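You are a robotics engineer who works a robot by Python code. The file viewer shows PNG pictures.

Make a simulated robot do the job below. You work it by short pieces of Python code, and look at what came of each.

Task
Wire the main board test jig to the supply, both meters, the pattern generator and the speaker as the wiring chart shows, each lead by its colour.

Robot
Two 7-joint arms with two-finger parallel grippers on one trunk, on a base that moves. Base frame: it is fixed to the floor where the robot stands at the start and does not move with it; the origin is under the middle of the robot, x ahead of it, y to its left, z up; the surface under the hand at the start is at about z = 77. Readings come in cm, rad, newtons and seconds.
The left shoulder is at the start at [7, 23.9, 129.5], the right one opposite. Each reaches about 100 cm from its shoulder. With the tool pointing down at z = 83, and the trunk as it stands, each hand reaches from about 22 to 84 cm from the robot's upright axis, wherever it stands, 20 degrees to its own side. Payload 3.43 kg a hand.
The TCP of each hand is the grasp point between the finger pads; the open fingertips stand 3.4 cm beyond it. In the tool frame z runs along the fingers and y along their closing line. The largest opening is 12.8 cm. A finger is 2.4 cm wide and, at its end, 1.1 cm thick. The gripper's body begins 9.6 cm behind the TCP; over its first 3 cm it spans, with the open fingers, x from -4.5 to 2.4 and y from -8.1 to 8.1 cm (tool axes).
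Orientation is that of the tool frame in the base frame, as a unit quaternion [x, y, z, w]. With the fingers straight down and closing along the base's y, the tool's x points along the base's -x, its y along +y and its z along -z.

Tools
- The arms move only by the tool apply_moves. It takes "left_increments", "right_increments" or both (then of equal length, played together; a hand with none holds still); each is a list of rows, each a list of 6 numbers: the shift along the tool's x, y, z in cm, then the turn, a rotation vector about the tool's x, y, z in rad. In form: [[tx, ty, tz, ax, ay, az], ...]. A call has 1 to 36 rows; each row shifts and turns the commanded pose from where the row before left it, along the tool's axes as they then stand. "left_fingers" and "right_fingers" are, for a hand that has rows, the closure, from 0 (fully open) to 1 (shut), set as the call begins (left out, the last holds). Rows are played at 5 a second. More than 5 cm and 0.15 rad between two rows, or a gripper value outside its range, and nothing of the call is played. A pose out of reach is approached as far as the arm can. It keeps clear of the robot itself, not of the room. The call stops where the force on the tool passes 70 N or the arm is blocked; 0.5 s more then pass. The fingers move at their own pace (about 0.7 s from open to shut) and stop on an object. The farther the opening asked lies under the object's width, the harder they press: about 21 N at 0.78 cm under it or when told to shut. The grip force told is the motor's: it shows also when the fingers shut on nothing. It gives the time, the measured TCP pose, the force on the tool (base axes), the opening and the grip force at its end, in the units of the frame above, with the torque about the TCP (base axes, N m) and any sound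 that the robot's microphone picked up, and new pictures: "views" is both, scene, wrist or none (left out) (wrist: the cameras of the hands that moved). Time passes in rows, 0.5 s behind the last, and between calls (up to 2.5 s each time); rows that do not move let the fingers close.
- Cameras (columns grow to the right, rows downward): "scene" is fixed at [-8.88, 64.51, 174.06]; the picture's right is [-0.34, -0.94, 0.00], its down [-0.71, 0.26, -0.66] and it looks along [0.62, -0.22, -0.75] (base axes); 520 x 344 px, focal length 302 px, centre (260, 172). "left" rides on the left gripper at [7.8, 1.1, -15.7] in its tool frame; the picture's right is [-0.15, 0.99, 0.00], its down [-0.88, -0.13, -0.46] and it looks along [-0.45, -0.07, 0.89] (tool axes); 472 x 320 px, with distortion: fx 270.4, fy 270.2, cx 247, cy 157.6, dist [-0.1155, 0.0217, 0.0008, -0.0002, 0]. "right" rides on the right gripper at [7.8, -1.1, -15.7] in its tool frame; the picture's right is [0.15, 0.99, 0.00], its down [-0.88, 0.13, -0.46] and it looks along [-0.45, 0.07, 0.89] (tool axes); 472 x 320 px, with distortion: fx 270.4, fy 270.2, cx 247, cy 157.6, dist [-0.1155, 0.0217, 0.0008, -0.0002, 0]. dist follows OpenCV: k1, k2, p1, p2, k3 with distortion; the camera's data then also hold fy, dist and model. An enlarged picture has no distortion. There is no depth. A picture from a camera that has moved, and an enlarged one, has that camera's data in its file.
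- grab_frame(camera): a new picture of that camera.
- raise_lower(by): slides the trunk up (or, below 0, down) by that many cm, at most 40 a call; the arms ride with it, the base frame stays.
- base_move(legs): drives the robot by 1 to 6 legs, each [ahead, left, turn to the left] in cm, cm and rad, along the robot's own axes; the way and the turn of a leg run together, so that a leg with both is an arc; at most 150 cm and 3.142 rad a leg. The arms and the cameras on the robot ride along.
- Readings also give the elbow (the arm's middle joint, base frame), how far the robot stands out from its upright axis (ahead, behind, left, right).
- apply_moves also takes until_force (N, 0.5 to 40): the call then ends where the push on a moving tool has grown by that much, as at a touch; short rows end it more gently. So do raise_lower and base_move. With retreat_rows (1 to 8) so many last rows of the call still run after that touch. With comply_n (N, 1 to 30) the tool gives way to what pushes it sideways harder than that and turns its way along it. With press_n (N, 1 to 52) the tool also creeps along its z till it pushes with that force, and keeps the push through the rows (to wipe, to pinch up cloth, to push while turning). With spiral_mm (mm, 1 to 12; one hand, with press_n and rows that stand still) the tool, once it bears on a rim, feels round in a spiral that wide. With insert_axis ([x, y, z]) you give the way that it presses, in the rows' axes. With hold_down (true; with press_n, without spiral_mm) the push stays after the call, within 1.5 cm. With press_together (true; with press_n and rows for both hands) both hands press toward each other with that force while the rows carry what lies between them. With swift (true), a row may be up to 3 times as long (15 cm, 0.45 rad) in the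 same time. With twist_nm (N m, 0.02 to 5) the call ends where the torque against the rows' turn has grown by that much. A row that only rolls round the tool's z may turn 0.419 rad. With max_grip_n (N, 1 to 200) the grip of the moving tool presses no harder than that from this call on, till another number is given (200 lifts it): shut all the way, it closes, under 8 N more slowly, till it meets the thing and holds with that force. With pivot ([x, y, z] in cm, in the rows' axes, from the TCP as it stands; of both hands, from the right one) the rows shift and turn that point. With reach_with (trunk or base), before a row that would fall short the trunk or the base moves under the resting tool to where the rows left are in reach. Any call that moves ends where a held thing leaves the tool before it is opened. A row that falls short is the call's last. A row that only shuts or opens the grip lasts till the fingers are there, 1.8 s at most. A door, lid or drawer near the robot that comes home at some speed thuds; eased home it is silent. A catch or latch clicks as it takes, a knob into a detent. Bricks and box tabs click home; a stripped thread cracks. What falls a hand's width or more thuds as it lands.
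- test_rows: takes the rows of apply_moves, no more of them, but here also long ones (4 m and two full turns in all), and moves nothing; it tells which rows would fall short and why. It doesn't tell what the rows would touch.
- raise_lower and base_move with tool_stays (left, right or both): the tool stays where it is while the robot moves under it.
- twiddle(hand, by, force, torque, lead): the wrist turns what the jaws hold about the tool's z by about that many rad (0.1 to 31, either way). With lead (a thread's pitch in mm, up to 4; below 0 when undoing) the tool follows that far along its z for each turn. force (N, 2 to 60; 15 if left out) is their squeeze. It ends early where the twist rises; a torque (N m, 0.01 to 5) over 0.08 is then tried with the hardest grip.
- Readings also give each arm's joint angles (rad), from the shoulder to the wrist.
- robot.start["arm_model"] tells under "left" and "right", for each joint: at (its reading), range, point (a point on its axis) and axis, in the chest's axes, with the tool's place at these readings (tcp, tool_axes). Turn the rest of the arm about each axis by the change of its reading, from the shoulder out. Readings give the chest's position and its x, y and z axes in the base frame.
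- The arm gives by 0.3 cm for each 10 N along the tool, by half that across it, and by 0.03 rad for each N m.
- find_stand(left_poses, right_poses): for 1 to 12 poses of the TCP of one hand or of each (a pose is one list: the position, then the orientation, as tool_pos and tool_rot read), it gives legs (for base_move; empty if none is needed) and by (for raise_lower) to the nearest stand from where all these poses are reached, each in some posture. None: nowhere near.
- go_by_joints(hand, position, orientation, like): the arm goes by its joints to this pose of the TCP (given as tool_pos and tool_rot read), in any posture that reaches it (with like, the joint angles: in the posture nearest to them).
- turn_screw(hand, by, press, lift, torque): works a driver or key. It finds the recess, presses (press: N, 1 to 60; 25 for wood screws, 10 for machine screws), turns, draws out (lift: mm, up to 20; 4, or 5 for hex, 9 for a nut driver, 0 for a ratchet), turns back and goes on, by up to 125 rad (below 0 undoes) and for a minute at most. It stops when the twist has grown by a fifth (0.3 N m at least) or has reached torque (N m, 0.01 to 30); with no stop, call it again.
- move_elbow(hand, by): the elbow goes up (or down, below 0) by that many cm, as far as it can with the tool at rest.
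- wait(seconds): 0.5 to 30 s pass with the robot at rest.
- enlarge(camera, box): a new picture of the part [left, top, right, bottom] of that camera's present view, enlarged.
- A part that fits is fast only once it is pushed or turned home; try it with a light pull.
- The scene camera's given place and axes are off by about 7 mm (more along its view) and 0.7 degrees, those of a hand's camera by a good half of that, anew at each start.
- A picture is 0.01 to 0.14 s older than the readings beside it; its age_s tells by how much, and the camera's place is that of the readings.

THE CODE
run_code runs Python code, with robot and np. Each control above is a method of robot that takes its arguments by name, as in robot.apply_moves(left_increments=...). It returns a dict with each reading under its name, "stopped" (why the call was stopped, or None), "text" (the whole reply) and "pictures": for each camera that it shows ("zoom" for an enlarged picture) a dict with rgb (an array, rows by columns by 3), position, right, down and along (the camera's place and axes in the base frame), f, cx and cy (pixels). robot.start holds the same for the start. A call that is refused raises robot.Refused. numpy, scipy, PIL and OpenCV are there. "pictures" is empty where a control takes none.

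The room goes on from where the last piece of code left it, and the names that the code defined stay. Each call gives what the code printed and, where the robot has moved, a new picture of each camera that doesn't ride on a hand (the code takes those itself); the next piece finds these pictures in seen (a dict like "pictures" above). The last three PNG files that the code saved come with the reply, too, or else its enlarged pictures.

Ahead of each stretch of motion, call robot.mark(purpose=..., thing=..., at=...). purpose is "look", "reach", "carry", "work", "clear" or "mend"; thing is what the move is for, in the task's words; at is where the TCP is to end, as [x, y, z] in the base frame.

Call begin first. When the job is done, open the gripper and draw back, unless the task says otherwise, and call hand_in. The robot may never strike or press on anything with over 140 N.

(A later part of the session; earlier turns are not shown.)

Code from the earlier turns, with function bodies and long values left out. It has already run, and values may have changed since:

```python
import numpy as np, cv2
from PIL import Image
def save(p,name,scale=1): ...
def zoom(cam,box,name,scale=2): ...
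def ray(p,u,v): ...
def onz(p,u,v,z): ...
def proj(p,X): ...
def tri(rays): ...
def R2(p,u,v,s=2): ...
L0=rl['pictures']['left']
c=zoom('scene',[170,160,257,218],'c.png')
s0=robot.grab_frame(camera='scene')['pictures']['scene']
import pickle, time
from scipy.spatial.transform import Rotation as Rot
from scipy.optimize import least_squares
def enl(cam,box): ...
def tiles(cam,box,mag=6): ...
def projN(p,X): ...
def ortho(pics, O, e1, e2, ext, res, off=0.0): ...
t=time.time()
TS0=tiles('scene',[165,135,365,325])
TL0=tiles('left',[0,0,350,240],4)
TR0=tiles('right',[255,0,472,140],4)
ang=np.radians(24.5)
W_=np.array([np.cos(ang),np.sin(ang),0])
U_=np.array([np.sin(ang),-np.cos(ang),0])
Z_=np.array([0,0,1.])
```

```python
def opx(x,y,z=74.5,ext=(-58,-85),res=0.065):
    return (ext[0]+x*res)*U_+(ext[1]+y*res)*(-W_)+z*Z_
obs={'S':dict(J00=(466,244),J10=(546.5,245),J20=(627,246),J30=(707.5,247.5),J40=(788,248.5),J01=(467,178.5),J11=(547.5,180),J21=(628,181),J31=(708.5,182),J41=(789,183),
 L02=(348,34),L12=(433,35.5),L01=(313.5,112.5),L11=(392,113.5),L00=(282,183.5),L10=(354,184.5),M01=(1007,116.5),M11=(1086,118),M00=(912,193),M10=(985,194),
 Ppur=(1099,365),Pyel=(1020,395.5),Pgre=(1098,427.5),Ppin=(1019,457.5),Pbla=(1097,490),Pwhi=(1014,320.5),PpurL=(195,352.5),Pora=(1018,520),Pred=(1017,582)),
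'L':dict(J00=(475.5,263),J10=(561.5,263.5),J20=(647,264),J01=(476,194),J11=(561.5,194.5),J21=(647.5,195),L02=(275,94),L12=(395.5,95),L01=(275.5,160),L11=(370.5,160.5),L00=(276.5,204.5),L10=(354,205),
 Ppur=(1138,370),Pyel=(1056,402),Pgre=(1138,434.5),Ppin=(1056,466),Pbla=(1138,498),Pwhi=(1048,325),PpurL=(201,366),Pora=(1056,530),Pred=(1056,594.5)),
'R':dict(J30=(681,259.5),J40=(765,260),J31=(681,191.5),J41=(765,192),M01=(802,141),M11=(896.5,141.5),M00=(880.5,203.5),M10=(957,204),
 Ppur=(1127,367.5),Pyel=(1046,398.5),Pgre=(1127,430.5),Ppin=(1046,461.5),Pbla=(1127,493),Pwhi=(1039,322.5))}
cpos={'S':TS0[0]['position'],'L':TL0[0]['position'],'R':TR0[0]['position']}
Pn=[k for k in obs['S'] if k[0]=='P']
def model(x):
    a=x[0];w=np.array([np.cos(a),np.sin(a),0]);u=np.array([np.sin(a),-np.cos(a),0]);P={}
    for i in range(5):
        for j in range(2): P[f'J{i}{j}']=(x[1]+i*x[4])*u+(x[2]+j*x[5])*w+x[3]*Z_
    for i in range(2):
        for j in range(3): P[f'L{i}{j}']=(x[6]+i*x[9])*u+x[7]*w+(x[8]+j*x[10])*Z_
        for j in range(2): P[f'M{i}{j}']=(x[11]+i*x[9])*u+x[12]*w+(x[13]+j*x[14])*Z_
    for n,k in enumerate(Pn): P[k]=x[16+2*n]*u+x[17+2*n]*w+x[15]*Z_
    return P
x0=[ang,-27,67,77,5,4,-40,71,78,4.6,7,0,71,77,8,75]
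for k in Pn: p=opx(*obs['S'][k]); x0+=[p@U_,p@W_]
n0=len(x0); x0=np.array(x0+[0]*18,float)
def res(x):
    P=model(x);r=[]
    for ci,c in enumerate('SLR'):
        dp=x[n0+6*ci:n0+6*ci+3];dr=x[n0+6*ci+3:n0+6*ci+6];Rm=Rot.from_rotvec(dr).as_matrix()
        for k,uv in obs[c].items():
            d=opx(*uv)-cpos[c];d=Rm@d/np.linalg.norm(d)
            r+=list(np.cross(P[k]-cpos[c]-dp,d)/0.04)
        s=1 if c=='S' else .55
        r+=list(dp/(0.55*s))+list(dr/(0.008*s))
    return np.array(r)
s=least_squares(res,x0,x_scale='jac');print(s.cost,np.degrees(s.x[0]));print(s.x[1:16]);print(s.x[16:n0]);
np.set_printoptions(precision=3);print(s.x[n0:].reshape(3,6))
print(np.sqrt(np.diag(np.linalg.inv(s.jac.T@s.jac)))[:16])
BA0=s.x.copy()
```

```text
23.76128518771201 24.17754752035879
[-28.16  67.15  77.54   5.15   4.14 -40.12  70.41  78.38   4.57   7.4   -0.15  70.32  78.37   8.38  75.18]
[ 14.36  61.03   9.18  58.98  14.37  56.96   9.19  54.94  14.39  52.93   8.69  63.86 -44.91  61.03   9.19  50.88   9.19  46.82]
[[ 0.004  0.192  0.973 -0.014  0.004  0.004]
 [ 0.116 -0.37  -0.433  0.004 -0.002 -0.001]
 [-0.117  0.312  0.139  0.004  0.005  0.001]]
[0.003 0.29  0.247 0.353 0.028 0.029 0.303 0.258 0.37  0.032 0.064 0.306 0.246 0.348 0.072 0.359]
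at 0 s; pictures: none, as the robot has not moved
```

```python
ang=BA0[0]; W_=np.array([np.cos(ang),np.sin(ang),0]);U_=np.array([np.sin(ang),-np.cos(ang),0])
B2=np.stack([U_,W_,Z_],1)   # bench -> base
def bw(u,w,z): return B2@np.array([u,w,z],float)
def wb(X): return np.array(X,float)@B2
AM=robot.start['arm_model']
CH=dict(p=np.array(robot.start['chest position']),R=np.array(robot.start['chest axes']).T)
def fk(q,side='left',allp=False):
    m=AM[side];R=np.eye(3);t=np.zeros(3);pts=[];axs=[]
    for i in range(7):
        p=np.array(m['point'][i]);a=np.array(m['axis'][i]);a=a/np.linalg.norm(a)
        pts.append(CH['p']+CH['R']@(R@p+t));axs.append(CH['R']@R@a)
        Ri=Rot.from_rotvec(a*(q[i]-m['at'][i])).as_matrix()
        t=R@(p-Ri@p)+t;R=R@Ri
    P=CH['p']+CH['R']@(R@np.array(m['tcp'])+t);Rt=CH['R']@R@np.array(m['tool_axes']).T
    return (P,Rt,np.array(pts),np.array(axs)) if allp else (P,Rt)
def ik(P,R,q0,side='left',it=60,qref=None):
    q=np.array(q0,float);lim=np.array(AM[side]['range'])
    for k in range(it):
        p,r,pts,axs=fk(q,side,True)
        e=np.r_[(P-p)/30,Rot.from_matrix(R@r.T).as_rotvec()]
        if np.linalg.norm(e)<1e-4 and (qref is None or k>15): break
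        J=np.r_[np.cross(axs,p-pts).T/30,axs.T]
        Ji=J.T@np.linalg.inv(J@J.T+1e-4*np.eye(6));dq=Ji@e
        if qref is not None and k<it-8: dq+=(np.eye(7)-Ji@J)@(np.array(qref)-q)*0.3
        n=np.abs(dq).max(); dq*=min(1,0.4/n)
        q=np.clip(q+dq,lim[:,0]+0.02,lim[:,1]-0.02)
    return q,np.linalg.norm(e)
def toolR(head,tilt):
    # head: heading (deg, from the bench's depth direction, + to the left) of the tool's x; tilt: of tool z from straight down toward that heading
    h=np.radians(head);t=np.radians(tilt);f=np.cos(h)*W_-np.sin(h)*U_
    z=np.sin(t)*f-np.cos(t)*Z_;x=np.cos(t)*f+np.sin(t)*Z_
    return np.stack([x,np.cross(z,x),z],1)
print(fk(robot.start['left_joint angles'])[0])
def keypose(c,head,tilt):
    R=toolR(head,tilt); return bw(*c)-3.4*R[:,2],R
K={'pickL red':keypose((-46,46.8,75.5),90,45),'ins s+':keypose((-40,68,78.4),0,45),'pickR red':keypose((5.5,46.8,75.5),-90,58),'jig 19V':keypose((-28,67,79),-130,-32),
 'pickL whi':keypose((-46,65.5,75.5),90,45),'ins spk':keypose((-40,68,93.2),0,45),'pickR pur':keypose((11,61,75.5),-90,58),'jig spk-':keypose((-12.7,71,79),-150,-32),
 'pickR ora':keypose((5.5,51,75.5),-90,45),'ins BV':keypose((0,68,78.4),0,45),'ins AC':keypose((4.4,68,86.8),0,45),'pickL ora':keypose((-46,51,75.5),90,58),'jig 5V':keypose((-7.5,67,79),130,-32)}
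rng=np.random.default_rng(0);lim=np.array(AM['left']['range'])
np.set_printoptions(precision=2)
for k,(P,R) in K.items():
    sols=[]
    for n in range(40):
        q,e=ik(P,R,rng.uniform(lim[:,0],lim[:,1]))
        if e<1e-3: sols.append(q)
    sols.sort(key=lambda q:(q[5]>0,q[2]));print(k,len(sols))
    last=None
    for q in sols:
        if last is None or abs(q[2]-last[2])>0.6 or (q[5]>0)!=(last[5]>0):
            print('   ',q,'elbow',wb(fk(q,allp=True)[2][3]).round(0));last=q
```

```text
[ 44.468  59.56  104.646]
pickL red 12
    [-0.17  1.09 -0.53  2.01  0.44 -1.93 -0.47] elbow [-53.  31. 108.]
    [-0.07 -0.09  0.7   2.01 -0.77 -1.62 -2.01] elbow [-18.  15.  87.]
    [ 0.95 -0.34  1.98  2.01 -0.88 -0.57 -2.97] elbow [  5.  41. 104.]
    [-0.18  0.08  0.52  2.01  2.5   1.77  1.32] elbow [-25.  14.  87.]
    [ 0.92 -0.35  1.95  2.01  2.24  0.59  0.21] elbow [  5.  41. 104.]
ins s+ 16
    [ 1.48  1.46 -2.55  1.9  -0.29 -0.74 -0.88] elbow [-55.  39. 126.]
    [ 0.66  1.5  -1.65  1.9  -0.23 -0.71 -1.03] elbow [-56.  37. 125.]
    [-0.59  1.34 -0.19  1.9  -0.04 -0.67 -1.46] elbow [-58.  30. 119.]
    [-0.36  0.48  0.53  1.9   0.48 -0.99 -2.98] elbow [-43.  15.  94.]
    [ 0.6  -0.1   1.59  1.9   0.14 -1.51  1.9 ] elbow [-8. 38. 94.]
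    [ 1.33  0.23  2.37  1.9  -0.31 -1.42  0.89] elbow [-14.  57. 117.]
    [-0.13  0.21  0.8   1.9  -2.68  1.19 -0.27] elbow [-30.  18.  88.]
    [ 1.48  0.41  2.55  1.9   2.75  1.32 -2.52] elbow [-20.  59. 123.]
pickR red 26
    [ 1.28  0.81 -2.55  1.91 -1.44 -0.53 -0.68] elbow [-34.  55. 118.]
    [ 0.67  1.03 -1.63  1.91 -2.43 -0.    0.04] elbow [-45.  45. 110.]
    [-0.01  0.83 -0.64  1.91  1.43 -0.55  2.17] elbow [-46.  31.  99.]
    [-0.11 -0.12  0.44  1.91  0.96 -1.7   1.71] elbow [-16.  13.  87.]
    [ 1.28 -0.25  2.55  1.91 -0.88 -1.81 -0.13] elbow [  5.  49. 115.]
    [ 0.67  1.03 -1.63  1.91  0.91  0.    2.98] elbow [-45.  45. 110.]
    [-0.01  0.83 -0.64  1.91 -1.71  0.56 -0.97] elbow [-46.  31.  99.]
    [-0.05 -0.23  0.56  1.91 -2.27  1.82 -1.52] elbow [-12.  14.  87.]
jig 19V 16
    [ 1.59  0.95 -2.47  1.92  0.81 -1.21  2.64] elbow [-39.  54. 127.]
    [ 0.94  1.12 -1.56  1.92  0.65 -1.51  2.3 ] elbow [-46.  47. 117.]
    [ 0.1   0.57 -0.12  1.92  0.03 -1.85  1.41] elbow [-37.  32.  94.]
    [ 0.35 -0.23  0.72  1.92 -0.67 -1.49  0.41] elbow [-5. 28. 91.]
    [ 1.61 -0.17  2.51  1.92 -0.23 -0.38 -1.46] elbow [  3.  53. 129.]
    [ 1.63  0.92 -2.55  1.91 -2.32  1.17 -0.46] elbow [-38.  55. 128.]
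    [ 1.02  1.11 -1.66  1.91 -2.47  1.49 -0.81] elbow [-45.  48. 118.]
    [ 0.27  0.92 -0.59  1.91 -2.77  1.76 -1.27] elbow [-45.  39. 104.]
    [ 1.59 -0.19  2.48  1.92  2.84  0.39  1.77] elbow [  4.  52. 128.]
pickL whi 26
    [ 1.46  0.94 -2.55  1.49  1.16 -1.24 -0.28] elbow [-39.  54. 124.]
    [ 0.79  1.11 -1.45  1.49  0.77 -1.63 -0.55] elbow [-46.  46. 114.]
    [ 0.25  0.91 -0.52  1.49  0.32 -1.86 -0.92] elbow [-45.  38. 103.]
    [ 0.7  -0.16  1.31  1.49 -1.32 -1.03 -2.2 ] elbow [-4. 41. 97.]
    [ 1.37  0.04  2.37  1.49 -2.84 -0.21 -1.46] elbow [ -6.  56. 119.]
    [ 1.46  0.94 -2.55  1.49 -1.98  1.24  2.86] elbow [-39.  54. 124.]
    [ 0.46  1.05 -0.94  1.49 -2.57  1.76  2.43] elbow [-47.  42. 109.]
    [0.14 0.51 0.11 1.49 2.84 1.86 1.68] elbow [-35.  33.  93.]
    [0.35 0.06 0.72 1.49 2.22 1.51 1.18] elbow [-17.  34.  90.]
    [ 0.77 -0.17  1.42  1.49  1.75  0.94  0.92] elbow [-3. 42. 99.]
    [ 1.41  0.07  2.43  1.49 -0.07  0.2   2.  ] elbow [ -7.  56. 120.]
ins spk 26
    [ 2.84  2.55 -2.45  2.16  0.6  -1.38 -2.91] elbow [-46.  20.  96.]
    [ 0.57  1.77 -1.31  2.16  0.15 -0.7  -1.36] elbow [-59.  32. 135.]
    [-0.41  0.7   0.65  2.16  0.62 -1.28 -2.77] elbow [-50.  19. 100.]
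    [ 0.61  0.01  1.34  2.16  0.06 -1.86  2.15] elbow [-12.  41.  95.]
    [ 2.79  1.18  2.47  2.16 -0.19 -0.7  -0.76] elbow [-53.  40. 142.]
    [ 2.57  2.27 -2.54  2.16 -2.52  1.14  0.59] elbow [-55.  19. 106.]
    [-0.51  2.05 -0.62  2.16  2.84  0.74  2.58] elbow [-50.  42. 144.]
    [-0.25  0.55  0.72  2.16 -2.55  1.42  0.17] elbow [-44.  20.  95.]
    [ 2.    0.52  2.41  2.16  2.52  1.16 -2.73] elbow [-26.  57. 142.]
pickR pur 21
    [ 1.14  0.8  -2.08  1.52 -2.53 -0.28  0.47] elbow [-34.  54. 115.]
    [ 0.37  0.71 -0.76  1.52  1.68 -0.68  1.99] elbow [-37.  40.  99.]
    [ 0.5  -0.37  1.02  1.52  0.32 -1.93  1.26] elbow [ 1. 30. 94.]
    [ 1.23 -0.33  2.25  1.52 -0.73 -1.74  0.38] elbow [  7.  47. 114.]
    [ 1.    0.84 -1.83  1.52 -0.    0.24 -2.16] elbow [-36.  52. 112.]
    [ 0.62  0.83 -1.22  1.52 -1.1   0.42 -1.3 ] elbow [-38.  46. 105.]
    [ 0.17  0.35 -0.13  1.52 -1.86  1.17 -1.2 ] elbow [-28.  31.  90.]
    [ 0.52 -0.38  1.05  1.52 -2.84  1.93 -1.91] elbow [ 2. 31. 95.]
    [ 1.35 -0.22  2.48  1.52  2.23  1.6  -2.9 ] elbow [  4.  50. 118.]
jig spk- 15
    [ 1.17  0.86 -1.79  1.83  0.65 -1.44  2.18] elbow [-35.  54. 117.]
    [ 0.25  0.31 -0.19  1.83 -0.15 -1.76  1.06] elbow [-25.  33.  91.]
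    [ 1.63  0.62 -2.55  1.83 -2.31  1.09 -0.56] elbow [-26.  59. 129.]
    [ 0.87  0.86 -1.37  1.83 -2.62  1.57 -1.16] elbow [-37.  50. 110.]
    [ 0.23  0.15 -0.02  1.83  2.84  1.72 -2.29] elbow [-20.  31.  89.]
pickR ora 21
    [ 1.43  0.77 -2.55  1.93 -0.94 -0.3  -1.02] elbow [-32.  56. 122.]
    [ 0.76  1.   -1.56  1.93  1.01 -0.35  2.98] elbow [-43.  47. 111.]
    [-0.01  0.58 -0.32  1.93  1.08 -1.1   2.35] elbow [-39.  28.  93.]
    [ 1.4  -0.33  2.49  1.93 -0.88 -1.56  0.02] elbow [  9.  48. 120.]
    [ 1.3   0.87 -2.33  1.93  2.64  0.19  1.59] elbow [-36.  54. 120.]
    [ 0.84  1.   -1.67  1.93 -2.19  0.31 -0.07] elbow [-42.  48. 112.]
    [ 0.15  0.8  -0.66  1.93 -2.01  0.82 -0.62] elbow [-43.  35.  99.]
    [ 0.03 -0.15  0.42  1.93 -2.48  1.83 -1.37] elbow [-13.  18.  87.]
ins BV 17
    [ 1.51  0.43 -2.55  1.93  0.38 -1.3  -0.56] elbow [-18.  59. 124.]
    [ 0.92  0.73 -1.65  1.93  0.14 -1.49 -1.26] elbow [-32.  52. 109.]
    [ 0.38  0.59 -0.88  1.93 -0.09 -1.5  -1.81] elbow [-32.  40.  96.]
    [ 0.05 -0.19  0.07  1.93 -0.42 -1.2  -2.86] elbow [-10.  18.  88.]
    [ 0.05 -0.09 -0.03  1.93  2.74  1.26  0.4 ] elbow [-13.  20.  87.]
ins AC 11
    [ 1.05  0.67 -1.6   2.03  0.29 -1.65 -1.3 ] elbow [-28.  54. 112.]
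    [ 0.42  0.43 -0.71  2.03 -0.12 -1.72 -2.04] elbow [-26.  40.  94.]
    [ 0.17 -0.27  0.    2.03 -0.52 -1.41 -2.91] elbow [-5. 21. 89.]
    [ 1.71  0.34 -2.55  2.03 -2.57  1.29  2.58] elbow [-14.  59. 133.]
    [ 1.08  0.67 -1.64  2.03 -2.84  1.64  1.86] elbow [-28.  55. 113.]
    [ 0.26  0.19 -0.41  2.03  2.84  1.65  0.75] elbow [-19.  32.  89.]
pickL ora 16
    [ 1.26  0.96 -2.46  1.81  0.99 -1.59  0.12] elbow [-40.  52. 119.]
    [-0.18  0.42  0.08  1.81 -0.56 -1.99 -1.38] elbow [-37.  20.  90.]
    [ 1.3  -0.07  2.55  1.81  1.65 -0.29  0.49] elbow [ -1.  53. 116.]
    [-0.04 -0.03  0.55  1.81  2.13  1.57  1.34] elbow [-19.  18.  87.]
    [ 0.36 -0.37  1.18  1.81  1.82  0.97  1.08] elbow [-1. 25. 92.]
    [ 0.95 -0.36  1.98  1.81  1.49  0.29  0.98] elbow [  6.  41. 104.]
jig 5V 21
    [ 1.43  1.07 -2.22  1.92  0.52 -0.49  1.09] elbow [-43.  51. 124.]
    [ 0.55  1.1  -1.04  1.92  0.8  -0.81  0.43] elbow [-47.  43. 112.]
    [ 0.12  0.76 -0.28  1.92  0.78 -1.18 -0.01] elbow [-43.  34.  98.]
    [ 0.16  0.09  0.38  1.92  0.43 -1.68 -0.7 ] elbow [-20.  27.  88.]
    [ 1.6   0.98 -2.49  1.92 -2.84  0.42 -1.73] elbow [-40.  54. 128.]
    [ 0.9   1.14 -1.51  1.92 -2.4   0.67 -2.51] elbow [-47.  47. 117.]
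    [ 0.45  1.06 -0.9   1.92 -2.33  0.86 -2.78] elbow [-47.  42. 110.]
    [ 0.08  0.6  -0.1   1.92 -2.41  1.32  2.98] elbow [-38.  32.  94.]
    [ 1.63 -0.11  2.55  1.92  2.35  1.12  0.46] elbow [  1.  54. 129.]
at 0 s; pictures: none, as the robot has not moved
```

```python
def corr(p,dp,dr):
    q=dict(p);Rm=Rot.from_rotvec(dr).as_matrix()
    q['position']=p['position']+dp
    for k in('right','down','along'): q[k]=Rm@p[k]
    return q
cc=BA0[n0:].reshape(3,6)
Sc=lambda p:corr(p,cc[0,:3],cc[0,3:])
S=Sc(s0)
print('cam',wb(S['position']))
for z in (105,110,115,120,125,130):
    print(z,[wb(onz(S,u/2,v/2,z)).round(0)[:2] for u,v in [(125,208),(188,285),(315,520),(110,665),(335,545)]])
Lc=corr(L0,cc[1,:3],cc[1,3:])
for z in (0,20,40,60,70,80): print(z,[wb(onz(Lc,u/2,v/2,z)).round(0)[:2] for u,v in [(853,0),(885,205),(915,0),(944,100),(944,230),(890,215),(925,285)]])
print('table back',[wb(onz(Lc,u/2,v/2,74.5)).round(1) for u,v in [(345,475),(525,388)]])
# gripper in its own frame, from the scene camera
for nm,(u,v) in dict(railL=(187,305),railR=(752,165),bodyL=(160,235),bodyR=(745,95),camL=(385,290),camR=(505,288)).items():
    o,d=R2(Sc(c),u,v)
    for x in ((2.4,) if nm[0]!='c' else (8.5,)):
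        X=o+d*((44.91-x)-o[0])/d[0]; print(nm,x,X[1]-59.63,104.31-X[2])
zoom('left',[330,0,472,160],'a.png');zoom('scene',[0,60,260,344],'b.png');pass
```

```text
cam [-62.66  18.4  175.03]
105 [array([-51., 137.]), array([-51., 109.]), array([-58.,  58.]), array([-82.,  59.]), array([-58.,  54.])]
110 [array([-51., 129.]), array([-52., 102.]), array([-58.,  55.]), array([-80.,  56.]), array([-58.,  51.])]
115 [array([-52., 120.]), array([-53.,  96.]), array([-58.,  53.]), array([-79.,  53.]), array([-58.,  49.])]
120 [array([-53., 112.]), array([-54.,  90.]), array([-59.,  50.]), array([-78.,  50.]), array([-59.,  46.])]
125 [array([-54., 103.]), array([-54.,  83.]), array([-59.,  47.]), array([-76.,  47.]), array([-59.,  44.])]
130 [array([-55.,  95.]), array([-55.,  77.]), array([-59.,  44.]), array([-75.,  44.]), array([-59.,  41.])]
0 [array([-109.,   89.]), array([-102.,  136.]), array([-121.,   96.]), array([-122.,  120.]), array([-114.,  151.]), array([-102.,  140.]), array([-106.,  164.])]
20 [array([-97.,  84.]), array([-91., 123.]), array([-107.,   90.]), array([-108.,  109.]), array([-102.,  136.]), array([-92., 126.]), array([-95., 146.])]
40 [array([-86.,  79.]), array([-81., 110.]), array([-94.,  83.]), array([-94.,  99.]), array([-89., 120.]), array([-81., 113.]), array([-84., 129.])]
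60 [array([-74.,  74.]), array([-71.,  97.]), array([-80.,  77.]), array([-81.,  89.]), array([-77., 105.]), array([-71.,  99.]), array([-73., 111.])]
70 [array([-68.,  71.]), array([-66.,  91.]), array([-74.,  74.]), array([-74.,  84.]), array([-71.,  97.]), array([-66.,  92.]), array([-67., 102.])]
80 [array([-63.,  69.]), array([-60.,  84.]), array([-67.,  71.]), array([-67.,  79.]), array([-65.,  89.]), array([-61.,  86.]), array([-62.,  94.])]
table back [array([-2.2, 86.3, 74.5]), array([-25.5,  87. ,  74.5])]
railL 2.4 6.0913966613092825 -10.042883672696576
railR 2.4 -6.5395173798891975 -9.914890951346138
bodyL 2.4 6.242643397187088 -12.46475187801741
bodyR 2.4 -6.510267072205899 -12.27195707398812
camL 8.5 2.2969001555068402 -16.214995643603316
camR 8.5 0.0067960197316878634 -15.351911285437481
at 0 s; pictures: a.png, b.png
```

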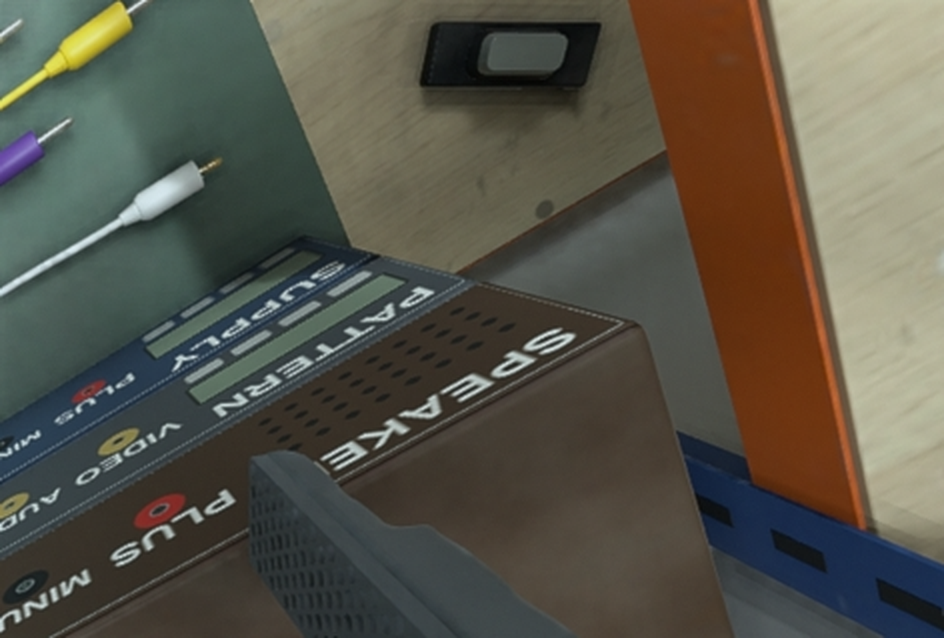

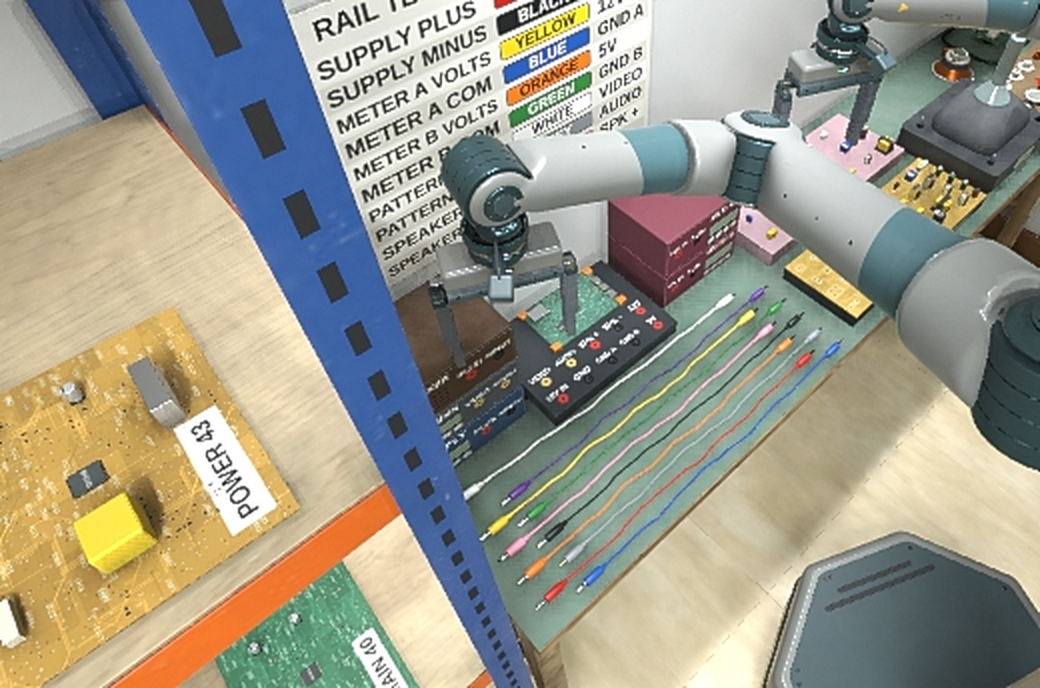

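```python
def swivel(q,side='left'):
    pts=fk(q,side,True)[2];S_,E,Wr=pts[1],pts[3],pts[5]
    a=(Wr-S_)/np.linalg.norm(Wr-S_);d=-Z_+a*a[2];d/=np.linalg.norm(d);o=np.cross(a,d)
    return np.degrees(np.arctan2((E-S_)@o,(E-S_)@d))
def iks(P,R,sw,q0):
    f=lambda q:np.r_[(fk(q)[0]-P)/10,Rot.from_matrix(R@fk(q)[1].T).as_rotvec(),(swivel(q)-sw)/60]
    s=least_squares(f,q0,max_nfev=60);return s.x,s.cost
K={'pickL whi':keypose((-46,65.5,75.5),245,-45),'pickL red':keypose((-46,46.8,75.5),270,-45),'ins s+':keypose((-40,68,78.4),180,-45),'ins spk':keypose((-40,68,93.2),180,-45),
 'pickR red':keypose((5.5,46.8,75.5),270,55),'pickR pur':keypose((11,61,75.5),270,55),'jig 19V':keypose((-28,67,79),215,-35),'jig spk-':keypose((-12.7,71,79),190,-35),
 'pickR ora':keypose((5.5,51,75.5),90,-45),'ins BV':keypose((0,68,78.4),180,-45),'ins AC':keypose((4.4,68,86.8),180,-45),'pickL yel':keypose((-46,59,75.5),90,55),'pickL blu':keypose((-41,45,75.5),90,55),'jig 5V':keypose((-7.5,67,79),145,-35)}
p0=np.array(robot.start['chest position'])
for dz in (0,10,16):
    CH['p']=p0+[0,0,dz];print('trunk',dz)
    for k,(P,R) in K.items():
        out=''
        for sw in (-15,15,45):
            q,cst=iks(P,R,sw,[0.1,0.3,0,1.7,0,-1.3,0])
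            out+=f" | {q[1]:5.2f} {q[4]:5.2f} {q[5]:5.2f} {q[6]:5.2f} {wb(fk(q,allp=True)[2][3]).round(0)}{'!' if cst>1e-5 else ''}"
        print(f'{k:10s}',out)
CH['p']=p0
print(swivel(robot.start['left_joint angles']))
```

```text
trunk 0
pickL whi   | -0.05 -0.70 -1.23  0.69 [-15.  27.  88.] |  0.23 -0.49 -1.48  1.06 [-28.  24.  88.] |  0.57 -0.21 -1.63  1.47 [-41.  26.  94.]
pickL red   | -0.21 -0.86 -1.46  0.99 [-11.  18.  87.] |  0.10 -0.63 -1.79  1.35 [-26.  14.  87.] |  0.46 -0.27 -2.00  1.80 [-41.  16.  92.]
ins s+      | -0.02  0.34 -1.39 -0.76 [-17.  26.  88.] |  0.18  0.46 -1.21 -0.32 [-29.  18.  88.] |  0.47  0.48 -0.99  0.15 [-42.  15.  94.]
ins spk     |  0.12  0.27 -1.80 -0.61 [-20.  33.  90.] |  0.34  0.49 -1.61 -0.14 [-34.  24.  90.] |  0.64  0.61 -1.34  0.29 [-47.  19.  97.]
pickR red   | -0.22  0.82 -1.82  1.65 [-12.  14.  87.] |  0.14  1.07 -1.44  1.93 [-27.  15.  87.] |  0.52  1.23 -1.00  2.13 [-39.  22.  92.]
pickR pur   | -0.10  0.77 -1.69  1.69 [-11.  27.  89.] |  0.21  1.09 -1.36  1.93 [-23.  29.  89.] |  0.53  1.37 -0.98  2.07 [-33.  35.  94.]
jig 19V     | -0.13 -0.43 -1.48  0.30 [-11.  24.  88.] |  0.22 -0.22 -1.64  0.75 [-27.  24.  88.] |  0.61  0.03 -1.68  1.23 [-40.  29.  94.]
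jig spk-    | -0.15 -0.32 -1.44  0.12 [-10.  24.  88.] |  0.22 -0.12 -1.55  0.58 [-24.  28.  88.] |  0.59  0.10 -1.55  1.05 [-36.  35.  95.]
pickR ora   | -0.18  0.63 -1.85 -1.41 [-11.  18.  87.] |  0.18  0.90 -1.52 -1.07 [-26.  20.  87.] |  0.56  1.07 -1.13 -0.80 [-38.  28.  93.]
ins BV      | -0.20 -0.42 -1.20  0.27 [-9. 18. 88.] |  0.18 -0.32 -1.37  0.73 [-22.  25.  88.] |  0.51 -0.15 -1.48  1.19 [-31.  36.  93.]
ins AC      | -0.23 -0.51 -1.43  0.27 [-6. 21. 89.] |  0.15 -0.32 -1.63  0.71 [-18.  30.  89.] |  0.48 -0.07 -1.73  1.19 [-27.  41.  96.]
pickL yel   | -0.06 -1.10 -1.41 -1.91 [-14.  27.  88.] |  0.23 -0.78 -1.75 -1.66 [-27.  25.  88.] |  0.56 -0.35 -1.98 -1.29 [-38.  28.  93.]
pickL blu   | -0.24 -1.08 -1.50 -1.87 [-11.  12.  87.] |  0.11 -0.83 -1.89 -1.60 [-27.  12.  87.] |  0.49 -0.42 -2.17 -1.17 [-40.  18.  92.]
jig 5V      | -0.14  0.19 -1.61 -0.70 [-11.  24.  88.] |  0.22  0.39 -1.47 -0.24 [-26.  25.  88.] |  0.61  0.51 -1.26  0.20 [-39.  30.  94.]
trunk 10
pickL whi   | -0.04 -0.76 -1.00  0.89 [-15.  27.  98.] |  0.21 -0.55 -1.24  1.22 [-27.  24.  98.] |  0.50 -0.28 -1.40  1.59 [-38.  26. 102.]
pickL red   | -0.21 -0.87 -1.26  1.21 [-12.  17.  97.] |  0.07 -0.64 -1.56  1.53 [-25.  13.  97.] |  0.40 -0.31 -1.76  1.92 [-38.  16. 101.]
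ins s+      | -0.04  0.41 -1.13 -0.89 [-17.  25.  97.] |  0.14  0.49 -0.94 -0.45 [-28.  17.  97.] |  0.41  0.46 -0.74  0.06 [-40.  15. 102.]
ins spk     |  0.01  0.31 -1.52 -0.71 [-17.  28.  98.] |  0.22  0.46 -1.34 -0.26 [-30.  20.  98.] |  0.52  0.51 -1.11  0.19 [-44.  16. 104.]
pickR red   | -0.20  0.81 -1.63  1.42 [-13.  14.  97.] |  0.12  1.10 -1.28  1.67 [-26.  15.  97.] |  0.45  1.33 -0.89  1.83 [-37.  21. 101.]
pickR pur   | -0.07  0.79 -1.49  1.46 [-12.  28.  99.] |  0.18  1.15 -1.21  1.65 [-22.  30.  99.] |  0.44  1.51 -0.89  1.75 [-29.  35. 102.]
jig 19V     | -0.14 -0.42 -1.21  0.40 [-12.  21.  97.] |  0.18 -0.26 -1.36  0.84 [-26.  21.  97.] |  0.54 -0.06 -1.43  1.28 [-38.  26. 102.]
jig spk-    | -0.15 -0.30 -1.16  0.19 [-11.  22.  98.] |  0.19 -0.16 -1.27  0.64 [-24.  25.  98.] |  0.53  0.01 -1.30  1.09 [-34.  32. 103.]
pickR ora   | -0.17  0.62 -1.63 -1.59 [-12.  17.  97.] |  0.16  0.91 -1.33 -1.29 [-25.  19.  97.] |  0.49  1.12 -0.97 -1.05 [-36.  26. 101.]
ins BV      | -0.17 -0.45 -0.93  0.39 [-11.  17.  97.] |  0.17 -0.39 -1.11  0.85 [-22.  24.  97.] |  0.46 -0.25 -1.24  1.29 [-30.  34. 102.]
ins AC      | -0.20 -0.50 -1.17  0.39 [-8. 19. 98.] |  0.15 -0.37 -1.37  0.82 [-20.  27.  98.] |  0.45 -0.17 -1.49  1.26 [-28.  38. 103.]
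pickL yel   | -0.03 -1.14 -1.27 -1.64 [-15.  27.  98.] |  0.21 -0.78 -1.56 -1.44 [-25.  26.  98.] |  0.49 -0.37 -1.75 -1.14 [-35.  29. 102.]
pickL blu   | -0.22 -1.10 -1.35 -1.62 [-12.  12.  97.] |  0.09 -0.80 -1.70 -1.37 [-26.  12.  97.] |  0.43 -0.41 -1.94 -1.01 [-37.  18. 101.]
jig 5V      | -0.15  0.23 -1.33 -0.78 [-12.  21.  97.] |  0.18  0.38 -1.19 -0.33 [-26.  22.  97.] |  0.54  0.45 -1.01  0.12 [-37.  28. 102.]
trunk 16
pickL whi   | -0.01 -0.84 -0.86  1.04 [-17.  27. 104.] |  0.21 -0.61 -1.09  1.35 [-26.  25. 104.] |  0.47 -0.34 -1.24  1.67 [-36.  27. 107.]
pickL red   | -0.18 -0.91 -1.14  1.35 [-13.  17. 103.] |  0.07 -0.66 -1.43  1.65 [-25.  14. 103.] |  0.38 -0.33 -1.62  2.00 [-36.  17. 106.]
ins s+      | -0.03  0.47 -0.97 -0.99 [-17.  24. 103.] |  0.14  0.54 -0.78 -0.55 [-27.  18. 103.] |  0.39  0.48 -0.59 -0.02 [-38.  17. 107.]
ins spk     | -0.03  0.34 -1.36 -0.78 [-17.  26. 104.] |  0.17  0.46 -1.17 -0.33 [-29.  18. 104.] |  0.46  0.48 -0.96  0.14 [-42.  15. 109.]
pickR red   | -0.17  0.82 -1.51  1.29 [-13.  15. 103.] |  0.11  1.14 -1.20  1.50 [-25.  16. 103.] |  0.41  1.44 -0.84  1.62 [-34.  22. 106.]
pickR pur   | -0.03  0.82 -1.35  1.30 [-13.  30. 105.] |  0.17  1.22 -1.12  1.45 [-20.  32. 105.] |  0.38  1.65 -0.86  1.49 [-26.  36. 108.]
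jig 19V     | -0.13 -0.43 -1.04  0.47 [-13.  21. 103.] |  0.17 -0.30 -1.19  0.90 [-25.  21. 103.] |  0.50 -0.11 -1.28  1.33 [-36.  26. 107.]
jig spk-    | -0.14 -0.31 -0.99  0.24 [-11.  22. 104.] |  0.17 -0.20 -1.10  0.69 [-23.  25. 104.] |  0.48 -0.05 -1.15  1.12 [-33.  32. 108.]
pickR ora   | -0.15  0.64 -1.49 -1.71 [-13.  18. 103.] |  0.15  0.94 -1.21 -1.43 [-24.  20. 103.] |  0.45  1.19 -0.88 -1.22 [-34.  26. 106.]
ins BV      | -0.16 -0.50 -0.77  0.49 [-11.  18. 103.] |  0.15 -0.45 -0.95  0.95 [-22.  24. 103.] |  0.41 -0.32 -1.10  1.37 [-28.  33. 107.]
ins AC      | -0.19 -0.52 -1.01  0.48 [ -9.  18. 104.] |  0.15 -0.41 -1.21  0.90 [-20.  26. 104.] |  0.43 -0.23 -1.35  1.33 [-27.  36. 108.]
pickL yel   |  0.01 -1.20 -1.18 -1.45 [-16.  29. 105.] |  0.21 -0.81 -1.42 -1.29 [-25.  28. 105.] |  0.44 -0.39 -1.59 -1.04 [-32.  30. 107.]
pickL blu   | -0.19 -1.13 -1.26 -1.45 [-13.  14. 103.] |  0.09 -0.81 -1.58 -1.24 [-25.  14. 103.] |  0.39 -0.41 -1.80 -0.92 [-35.  19. 106.]
jig 5V      | -0.14  0.27 -1.16 -0.83 [-12.  21. 103.] |  0.17  0.39 -1.03 -0.39 [-25.  22. 103.] |  0.50  0.44 -0.86  0.07 [-36.  27. 107.]
-69.59675064487638
at 0 s; pictures: none, as the robot has not moved
```

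```python
CH['p']=p0+[0,0,10]
qs=np.array(robot.start['left_joint angles'])
def handpts(P,R,gap=12.8):
    h=gap/2+1.6
    loc=[(x,y,3.4) for x in(-1.2,1.2) for y in(-h,h)]+[(x,y,z) for x in(-4.5,2.4) for y in(-max(6.5,h),max(6.5,h)) for z in(-9.6,-14)]+[(9.5,y,z) for y in(-.5,2.7) for z in(-14,-17.5)]
    return P+np.array(loc)@R.T
BOX={'table':((-53.5,100),(43,87),(70,74.5)),'jig':((-31,-3.5),(65.5,86),(74,77.5)),'lstack':((-52.3,-32.3),(70.4,87),(74,96.9)),'meters':((-2,16.6),(70.3,87),(74,91.4)),'wall':((-200,200),(86.5,100),(0,250)),'rack':((-150,-56),(38,90),(0,220))}
def dist(X,names=None):
    X=wb(np.atleast_2d(X));best={}
    for k,b in BOX.items():
        if names and k not in names: continue
        b=np.array(b);d=np.maximum(b[:,0]-X,X-b[:,1]);dd=np.where((d>0).any(1),np.linalg.norm(np.maximum(d,0),axis=1),d.max(1));best[k]=dd.min()
    k=min(best,key=best.get);return round(best[k],1),k
def showpath(qa,qb,n=11):
    Pa,Pb=fk(qa)[0],fk(qb)[0]
    for t in np.linspace(0,1,n):
        q=qa+(qb-qa)*t;P,R,pts,_=fk(q,allp=True)
        dl=np.linalg.norm(np.cross(P-Pa,Pb-Pa))/np.linalg.norm(Pb-Pa)
        print(f'{t:.1f}','tcp',wb(P).round(0),'z',wb(R[:,2]).round(2),'wr',wb(pts[5]).round(0),'el',wb(pts[3]).round(0),dist(handpts(P,R)),round(dl))
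for cpt,hd,tl in [((-6,55,92),262,55),((-10,52,96),250,50)]:
    P,R=keypose(cpt,hd,tl);q1,cst=iks(P,R,15,[0.1,0.3,0,1.7,0.8,-1.3,1.5]);print(q1,cst);showpath(qs,q1)
P,R=keypose((-38,56,100),225,-45);q1,cst=iks(P,R,15,[0.1,0.3,0,1.7,0.,-1.3,0.5]);print(q1,cst);showpath(qs,q1)
```

```text
[ 0.04  0.25  0.45  1.79  1.24 -1.86  1.81] 1.0351241384911399e-20
0.0 tcp [-36.  65. 115.] z [ 0.  0. -1.] wr [-36.  65. 138.] el [ -5.  55. 129.] (np.float64(11.6), 'rack') 0
0.1 tcp [-48.  64. 116.] z [-0.49 -0.05 -0.87] wr [-36.  65. 137.] el [ -7.  54. 124.] (np.float64(-0.2), 'rack') 7
0.2 tcp [-56.  64. 123.] z [-0.85 -0.04 -0.52] wr [-36.  65. 135.] el [ -8.  53. 119.] (np.float64(-6.9), 'rack') 8
0.3 tcp [-59.  67. 131.] z [-1.    0.07 -0.06] wr [-35.  65. 133.] el [-10.  51. 115.] (np.float64(-6.3), 'rack') 6
0.4 tcp [-55.  72. 139.] z [-0.88  0.28  0.38] wr [-34.  65. 130.] el [-13.  48. 111.] (np.float64(-5.9), 'rack') 8
0.5 tcp [-46.  78. 143.] z [-0.55  0.53  0.65] wr [-33.  65. 128.] el [-15.  45. 108.] (np.float64(1.2), 'rack') 17
0.6 tcp [-34.  82. 140.] z [-0.08  0.73  0.68] wr [-32.  65. 124.] el [-17.  42. 105.] (np.float64(-0.0), 'wall') 25
0.7 tcp [-22.  83. 131.] z [0.39 0.8  0.46] wr [-31.  64. 121.] el [-20.  38. 102.] (np.float64(-1.9), 'wall') 28
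0.8 tcp [-12.  79. 119.] z [0.74 0.67 0.09] wr [-30.  63. 116.] el [-23.  34. 100.] (np.float64(0.1), 'wall') 25
0.9 tcp [ -8.  69. 105.] z [ 0.89  0.34 -0.3 ] wr [-29.  61. 112.] el [-25.  30.  99.] (np.float64(8.9), 'wall') 15
1.0 tcp [-9. 55. 94.] z [ 0.81 -0.11 -0.57] wr [-28.  58. 107.] el [-28.  25.  99.] (np.float64(8.0), 'meters') 0
[ 0.09  0.31  0.48  1.87  1.28 -2.13  1.81] 1.1471571781294862e-29
0.0 tcp [-36.  65. 115.] z [ 0.  0. -1.] wr [-36.  65. 138.] el [ -5.  55. 129.] (np.float64(11.6), 'rack') 0
0.1 tcp [-48.  64. 117.] z [-0.51 -0.04 -0.86] wr [-37.  65. 137.] el [ -7.  55. 124.] (np.float64(-1.0), 'rack') 8
0.2 tcp [-57.  64. 124.] z [-0.88 -0.03 -0.48] wr [-37.  65. 135.] el [ -9.  53. 120.] (np.float64(-7.9), 'rack') 11
0.3 tcp [-60.  66. 134.] z [-1.    0.08  0.01] wr [-36.  64. 134.] el [-11.  51. 116.] (np.float64(-7.6), 'rack') 11
0.4 tcp [-55.  71. 143.] z [-0.84  0.28  0.47] wr [-36.  64. 132.] el [-13.  49. 112.] (np.float64(-6.6), 'rack') 14
0.5 tcp [-45.  76. 147.] z [-0.45  0.51  0.73] wr [-35.  64. 130.] el [-16.  46. 109.] (np.float64(1.9), 'rack') 21
0.6 tcp [-32.  80. 144.] z [0.05 0.69 0.72] wr [-34.  64. 127.] el [-18.  43. 106.] (np.float64(2.8), 'wall') 28
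0.7 tcp [-20.  80. 135.] z [0.53 0.72 0.46] wr [-33.  63. 124.] el [-21.  39. 103.] (np.float64(0.4), 'wall') 30
0.8 tcp [-12.  75. 122.] z [0.84 0.54 0.04] wr [-31.  62. 121.] el [-24.  36. 102.] (np.float64(3.2), 'wall') 25
0.9 tcp [ -9.  66. 108.] z [ 0.9   0.19 -0.38] wr [-30.  61. 117.] el [-27.  32. 100.] (np.float64(12.5), 'wall') 15
1.0 tcp [-12.  53.  98.] z [ 0.72 -0.26 -0.64] wr [-29.  59. 113.] el [-29.  28. 100.] (np.float64(12.7), 'meters') 0
[-0.14  0.16  0.48  2.44 -0.34 -1.78  0.63] 1.080589994398583e-22
0.0 tcp [-36.  65. 115.] z [ 0.  0. -1.] wr [-36.  65. 138.] el [ -5.  55. 129.] (np.float64(11.6), 'rack') 0
0.1 tcp [-48.  58. 117.] z [-0.51 -0.22 -0.84] wr [-36.  63. 136.] el [ -6.  54. 123.] (np.float64(-0.7), 'rack') 14
0.2 tcp [-56.  53. 126.] z [-0.84 -0.36 -0.39] wr [-36.  61. 135.] el [ -8.  52. 118.] (np.float64(-6.9), 'rack') 26
0.3 tcp [-57.  52. 137.] z [-0.93 -0.32  0.15] wr [-35.  60. 133.] el [-10.  49. 113.] (np.float64(-6.4), 'rack') 32
0.4 tcp [-53.  56. 146.] z [-0.8  -0.07  0.6 ] wr [-34.  58. 132.] el [-12.  45. 109.] (np.float64(-0.4), 'rack') 32
0.5 tcp [-45.  63. 148.] z [-0.54  0.31  0.79] wr [-32.  56. 130.] el [-14.  41. 105.] (np.float64(7.8), 'rack') 25
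0.6 tcp [-37.  70. 144.] z [-0.28  0.69  0.67] wr [-31.  54. 128.] el [-17.  37. 102.] (np.float64(8.5), 'wall') 15
0.7 tcp [-32.  74. 133.] z [-0.15  0.93  0.32] wr [-29.  52. 126.] el [-20.  32. 100.] (np.float64(7.4), 'wall') 7
0.8 tcp [-31.  72. 121.] z [-0.17  0.98 -0.11] wr [-27.  49. 123.] el [-22.  27.  98.] (np.float64(9.4), 'wall') 5
0.9 tcp [-33.  65. 110.] z [-0.31  0.82 -0.49] wr [-26.  46. 121.] el [-25.  22.  97.] (np.float64(9.8), 'lstack') 5
1.0 tcp [-36.  54. 102.] z [-0.5   0.5  -0.71] wr [-24.  43. 119.] el [-28.  17.  97.] (np.float64(9.0), 'lstack') 0
at 0 s; pictures: none, as the robot has not moved
```

```python
from scipy.optimize import minimize
CH['p']=p0+[0,0,10]
Rh=toolR(245,-45)
Ph=bw(-45.8,65.2,75.5)-3.4*Rh[:,2]+bw(4,-6,10)
qh,cst=iks(Ph,Rh,5,[0.1,0.3,0,1.7,-0.5,-1.3,1]);print(qh,cst,wb(Ph),dist(handpts(Ph,Rh,3)))
def pathcost(qv,verbose=False):
    c=0;prev=None
    for qa,qb in((qs,qv),(qv,qh)):
        Pa,Pb=fk(qa)[0],fk(qb)[0]
        for t in np.linspace(0,1,9):
            q=qa+(qb-qa)*t;P,R,pts,_=fk(q,allp=True)
            d=dist(handpts(P,R,12.8 if qa is qs else 6))[0];c+=max(0,7-d)**2*3
            c+=max(0,min(Pa[2],Pb[2])-3-P[2])**2*3
            e=wb(pts[3]);c+=max(0,e[0]-3)**2
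            if prev is not None: c+=np.linalg.norm(P-prev[0])+10*np.linalg.norm(Rot.from_matrix(R@prev[1].T).as_rotvec())+0.3*np.linalg.norm(pts[3]-prev[2])
            prev=(P,R,pts[3])
    return c
def dist(X,names=None):
    X=wb(np.atleast_2d(X));best={}
    for k,b in BOX.items():
        if names and k not in names: continue
        b=np.array(b);d=np.maximum(b[:,0]-X,X-b[:,1]);dd=np.where((d>0).any(1),np.linalg.norm(np.maximum(d,0),axis=1),d.max(1));best[k]=float(dd.min())
    k=min(best,key=best.get);return best[k],k
bnds=[(a+0.15,b-0.15) for a,b in lim]
best=[]
for x0_ in ([1,-0.1,1.9,1.6,-1,-0.2,0],[1,-0.1,1.9,1.6,0.5,0,2],[0.4,0,0.8,2,0,0,1]):
    s=minimize(pathcost,x0_,method='SLSQP',bounds=bnds,options=dict(maxiter=40));best.append((s.fun,s.x));print(s.fun,s.x)
qv=min(best,key=lambda a:a[0])[1];showpath(qs,qv,7);showpath(qv,qh,7)
```

```text
[-0.05  0.04  0.52  1.92 -0.6  -1.48  0.98] 1.0525700852655621e-29 [-39.62  58.18  87.9 ] (np.float64(7.9), 'lstack')
203.08487203073184 [-0.03 -0.25  0.41  2.29  2.71  0.6  -0.81]
257.0769692031447 [ 0.4  -0.25 -0.55  1.94  1.94  1.86  2.2 ]
203.02837036869647 [-0.02 -0.25  0.43  2.27  2.71  0.61 -0.91]
0.0 tcp [-36.  65. 115.] z [ 0.  0. -1.] wr [-36.  65. 138.] el [ -5.  55. 129.] (11.564209096150897, 'rack') 0
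0.2 tcp [-41.  66. 113.] z [-0.37  0.09 -0.92] wr [-33.  64. 135.] el [ -4.  52. 120.] (7.926763001251921, 'rack') 3
0.3 tcp [-44.  68. 114.] z [-0.63  0.25 -0.74] wr [-29.  62. 131.] el [ -5.  47. 113.] (9.24227179944414, 'rack') 5
0.5 tcp [-42.  70. 114.] z [-0.73  0.46 -0.51] wr [-24.  60. 126.] el [ -5.  40. 106.] (7.285435655043919, 'rack') 6
0.7 tcp [-36.  72. 114.] z [-0.67  0.68 -0.3 ] wr [-20.  56. 121.] el [ -6.  32. 102.] (7.134950181904898, 'wall') 7
0.8 tcp [-28.  71. 113.] z [-0.49  0.86 -0.15] wr [-17.  51. 117.] el [-8. 23. 99.] (9.819338920635971, 'wall') 5
1.0 tcp [-20.  67. 112.] z [-0.26  0.97 -0.04] wr [-14.  44. 113.] el [-10.  14.  98.] (15.058526678367286, 'wall') 0
0.0 tcp [-20.  67. 112.] z [-0.26  0.97 -0.04] wr [-14.  44. 113.] el [-10.  14.  98.] (15.058526678367286, 'wall') 0
0.2 tcp [-22.  67. 119.] z [-0.3   0.9   0.32] wr [-15.  46. 111.] el [-12.  15.  97.] (13.356542267953216, 'wall') 7
0.3 tcp [-17.  68. 121.] z [-0.01  0.88  0.48] wr [-17.  47. 110.] el [-14.  16.  97.] (12.075929726850504, 'wall') 4
0.5 tcp [-11.  70. 114.] z [0.3  0.93 0.23] wr [-18.  48. 108.] el [-16.  16.  97.] (10.548991667790162, 'wall') 5
0.7 tcp [-14.  71. 100.] z [ 0.29  0.92 -0.28] wr [-20.  49. 107.] el [-18.  17.  97.] (10.54725084063496, 'lstack') 13
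0.8 tcp [-25.  67.  89.] z [-0.12  0.72 -0.69] wr [-22.  50. 106.] el [-20.  18.  97.] (4.294462280754942, 'lstack') 12
1.0 tcp [-40.  58.  88.] z [-0.64  0.3  -0.71] wr [-24.  51. 105.] el [-22.  18.  97.] (3.590798189409199, 'lstack') 0
at 0 s; pictures: none, as the robot has not moved
```

```python
t=time.time();cands=[]
for n in range(900):
    qv=np.array([rng.uniform(0,1.3),rng.uniform(-0.3,0.4),rng.uniform(0.3,2.3),rng.uniform(1.2,2.3),rng.uniform(-1.2,1.8),rng.uniform(-0.5,0.5),rng.uniform(-1.5,2.5)])
    cands.append((pathcost(qv),qv))
cands.sort(key=lambda a:a[0]);print(time.time()-t,[round(c[0]) for c in cands[:6]])
best=[]
for c_,x0_ in cands[:3]:
    s=minimize(pathcost,x0_,method='SLSQP',bounds=bnds,options=dict(maxiter=25));best.append((s.fun,s.x));print(s.fun,s.x)
qv=min(best,key=lambda a:a[0])[1];showpath(qs,qv,7);showpath(qv,qh,7)
```

```text
20.554065227508545 [418, 590, 778, 786, 800, 839]
205.2190740486698 [ 0.04 -0.25  0.29  2.16  2.28  0.76 -0.3 ]
203.02822013334543 [-0.02 -0.25  0.43  2.27  2.71  0.61 -0.91]
236.1321772162555 [-0.93 -0.25  1.03  1.66 -0.35  1.85 -0.55]
0.0 tcp [-36.  65. 115.] z [ 0.  0. -1.] wr [-36.  65. 138.] el [ -5.  55. 129.] (11.564209096150897, 'rack') 0
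0.2 tcp [-41.  66. 113.] z [-0.37  0.09 -0.92] wr [-33.  64. 135.] el [ -4.  52. 120.] (7.921705837649441, 'rack') 3
0.3 tcp [-44.  68. 114.] z [-0.63  0.25 -0.74] wr [-29.  62. 131.] el [ -5.  47. 113.] (9.229797016929986, 'rack') 4
0.5 tcp [-42.  70. 114.] z [-0.73  0.46 -0.51] wr [-24.  60. 126.] el [ -5.  40. 106.] (7.297391748521427, 'rack') 6
0.7 tcp [-36.  72. 114.] z [-0.67  0.68 -0.3 ] wr [-20.  56. 121.] el [ -6.  32. 102.] (7.139096572500193, 'wall') 7
0.8 tcp [-28.  71. 113.] z [-0.49  0.86 -0.15] wr [-17.  51. 117.] el [-8. 23. 99.] (9.821075709349614, 'wall') 5
1.0 tcp [-20.  67. 112.] z [-0.26  0.97 -0.04] wr [-14.  44. 113.] el [-10.  14.  98.] (15.065929525468803, 'wall') 0
0.0 tcp [-20.  67. 112.] z [-0.26  0.97 -0.04] wr [-14.  44. 113.] el [-10.  14.  98.] (15.065929525468803, 'wall') 0
0.2 tcp [-22.  67. 119.] z [-0.3   0.9   0.32] wr [-15.  46. 111.] el [-12.  15.  97.] (13.366151044777723, 'wall') 7
0.3 tcp [-17.  68. 121.] z [-0.01  0.88  0.48] wr [-17.  47. 110.] el [-14.  16.  97.] (12.088985254296716, 'wall') 4
0.5 tcp [-11.  70. 114.] z [0.3  0.93 0.23] wr [-18.  48. 108.] el [-16.  16.  97.] (10.558308097712882, 'wall') 5
0.7 tcp [-14.  71. 100.] z [ 0.29  0.92 -0.27] wr [-20.  49. 107.] el [-18.  17.  97.] (10.556691537485166, 'lstack') 13
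0.8 tcp [-25.  67.  90.] z [-0.12  0.72 -0.69] wr [-22.  50. 106.] el [-20.  18.  97.] (4.295090043412017, 'lstack') 12
1.0 tcp [-40.  58.  88.] z [-0.64  0.3  -0.71] wr [-24.  51. 105.] el [-22.  18.  97.] (3.590798189409199, 'lstack') 0
at 0 s; pictures: none, as the robot has not moved
```

```python
qv=np.array([-0.08,-0.12,0.36,2.15,2.6,0.15,-0.8])
P2,R2_=keypose((-30,60,93),222,-48);q2,cst=iks(P2,R2_,8,qh);print(q2,cst)
showpath(qs,qv,9);showpath(qv,q2,9)
for t_ in np.linspace(0,1,9):
    q=qv+(q2-qv)*t_;print(wb(fk(q)[1][:,0]).round(2),end=' ')
```

```text
[-0.14  0.07  0.25  2.22 -0.55 -1.55  0.79] 2.0599139416651862e-20
0.0 tcp [-36.  65. 115.] z [ 0.  0. -1.] wr [-36.  65. 138.] el [ -5.  55. 129.] (11.564209096150897, 'rack') 0
0.1 tcp [-42.  66. 114.] z [-0.35  0.06 -0.93] wr [-34.  64. 136.] el [ -5.  53. 122.] (6.214496031597058, 'rack') 2
0.2 tcp [-47.  67. 115.] z [-0.63  0.16 -0.76] wr [-32.  64. 133.] el [ -6.  50. 116.] (4.25926430378243, 'rack') 4
0.4 tcp [-48.  70. 117.] z [-0.8   0.31 -0.52] wr [-29.  63. 130.] el [ -7.  45. 110.] (3.6822822396004966, 'rack') 8
0.5 tcp [-45.  73. 120.] z [-0.83  0.49 -0.26] wr [-26.  61. 126.] el [ -8.  40. 106.] (3.578614064814502, 'rack') 11
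0.6 tcp [-40.  75. 120.] z [-0.73  0.68 -0.04] wr [-23.  59. 121.] el [-10.  34. 102.] (3.638989485533571, 'wall') 12
0.8 tcp [-33.  75. 120.] z [-0.54  0.83  0.13] wr [-20.  55. 117.] el [-12.  28.  99.] (4.337046073004544, 'wall') 11
0.9 tcp [-24.  73. 118.] z [-0.3   0.92  0.24] wr [-17.  51. 113.] el [-14.  21.  97.] (7.37439989547066, 'wall') 7
1.0 tcp [-16.  68. 116.] z [-0.05  0.95  0.32] wr [-15.  46. 109.] el [-16.  14.  97.] (12.454086926718972, 'wall') 0
0.0 tcp [-16.  68. 116.] z [-0.05  0.95  0.32] wr [-15.  46. 109.] el [-16.  14.  97.] (12.454086926718972, 'wall') 0
0.1 tcp [-13.  66. 121.] z [0.08 0.87 0.49] wr [-15.  46. 109.] el [-17.  14.  97.] (13.251988061011787, 'wall') 4
0.2 tcp [ -8.  65. 122.] z [0.31 0.8  0.52] wr [-15.  46. 109.] el [-18.  15.  97.] (14.459759204607721, 'wall') 8
0.4 tcp [ -3.  64. 118.] z [0.54 0.76 0.36] wr [-16.  46. 110.] el [-19.  15.  97.] (15.417552124737242, 'wall') 13
0.5 tcp [ -1.  64. 112.] z [0.64 0.76 0.07] wr [-16.  46. 110.] el [-20.  15.  97.] (13.806835165855247, 'meters') 17
0.6 tcp [ -3.  64. 104.] z [ 0.57  0.78 -0.27] wr [-16.  45. 110.] el [-21.  15.  97.] (7.09561561238487, 'meters') 18
0.8 tcp [-9. 64. 97.] z [ 0.3   0.77 -0.56] wr [-16.  45. 111.] el [-22.  15.  97.] (8.516446497270486, 'meters') 16
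0.9 tcp [-18.  62.  94.] z [-0.09  0.71 -0.7 ] wr [-16.  45. 111.] el [-23.  15.  97.] (9.725666604779189, 'lstack') 9
1.0 tcp [-28.  58.  95.] z [-0.5   0.55 -0.67] wr [-17.  45. 111.] el [-24.  15.  97.] (8.900219021004213, 'lstack') 0
[ 0.94 -0.05  0.32] [ 0.99 -0.13  0.07] [ 0.95 -0.22 -0.23] [ 0.8  -0.33 -0.49] [ 0.6  -0.44 -0.67] [ 0.42 -0.56 -0.72] [ 0.34 -0.63 -0.69] [ 0.38 -0.63 -0.68] [ 0.45 -0.5  -0.74]
at 0 s; pictures: none, as the robot has not moved
```

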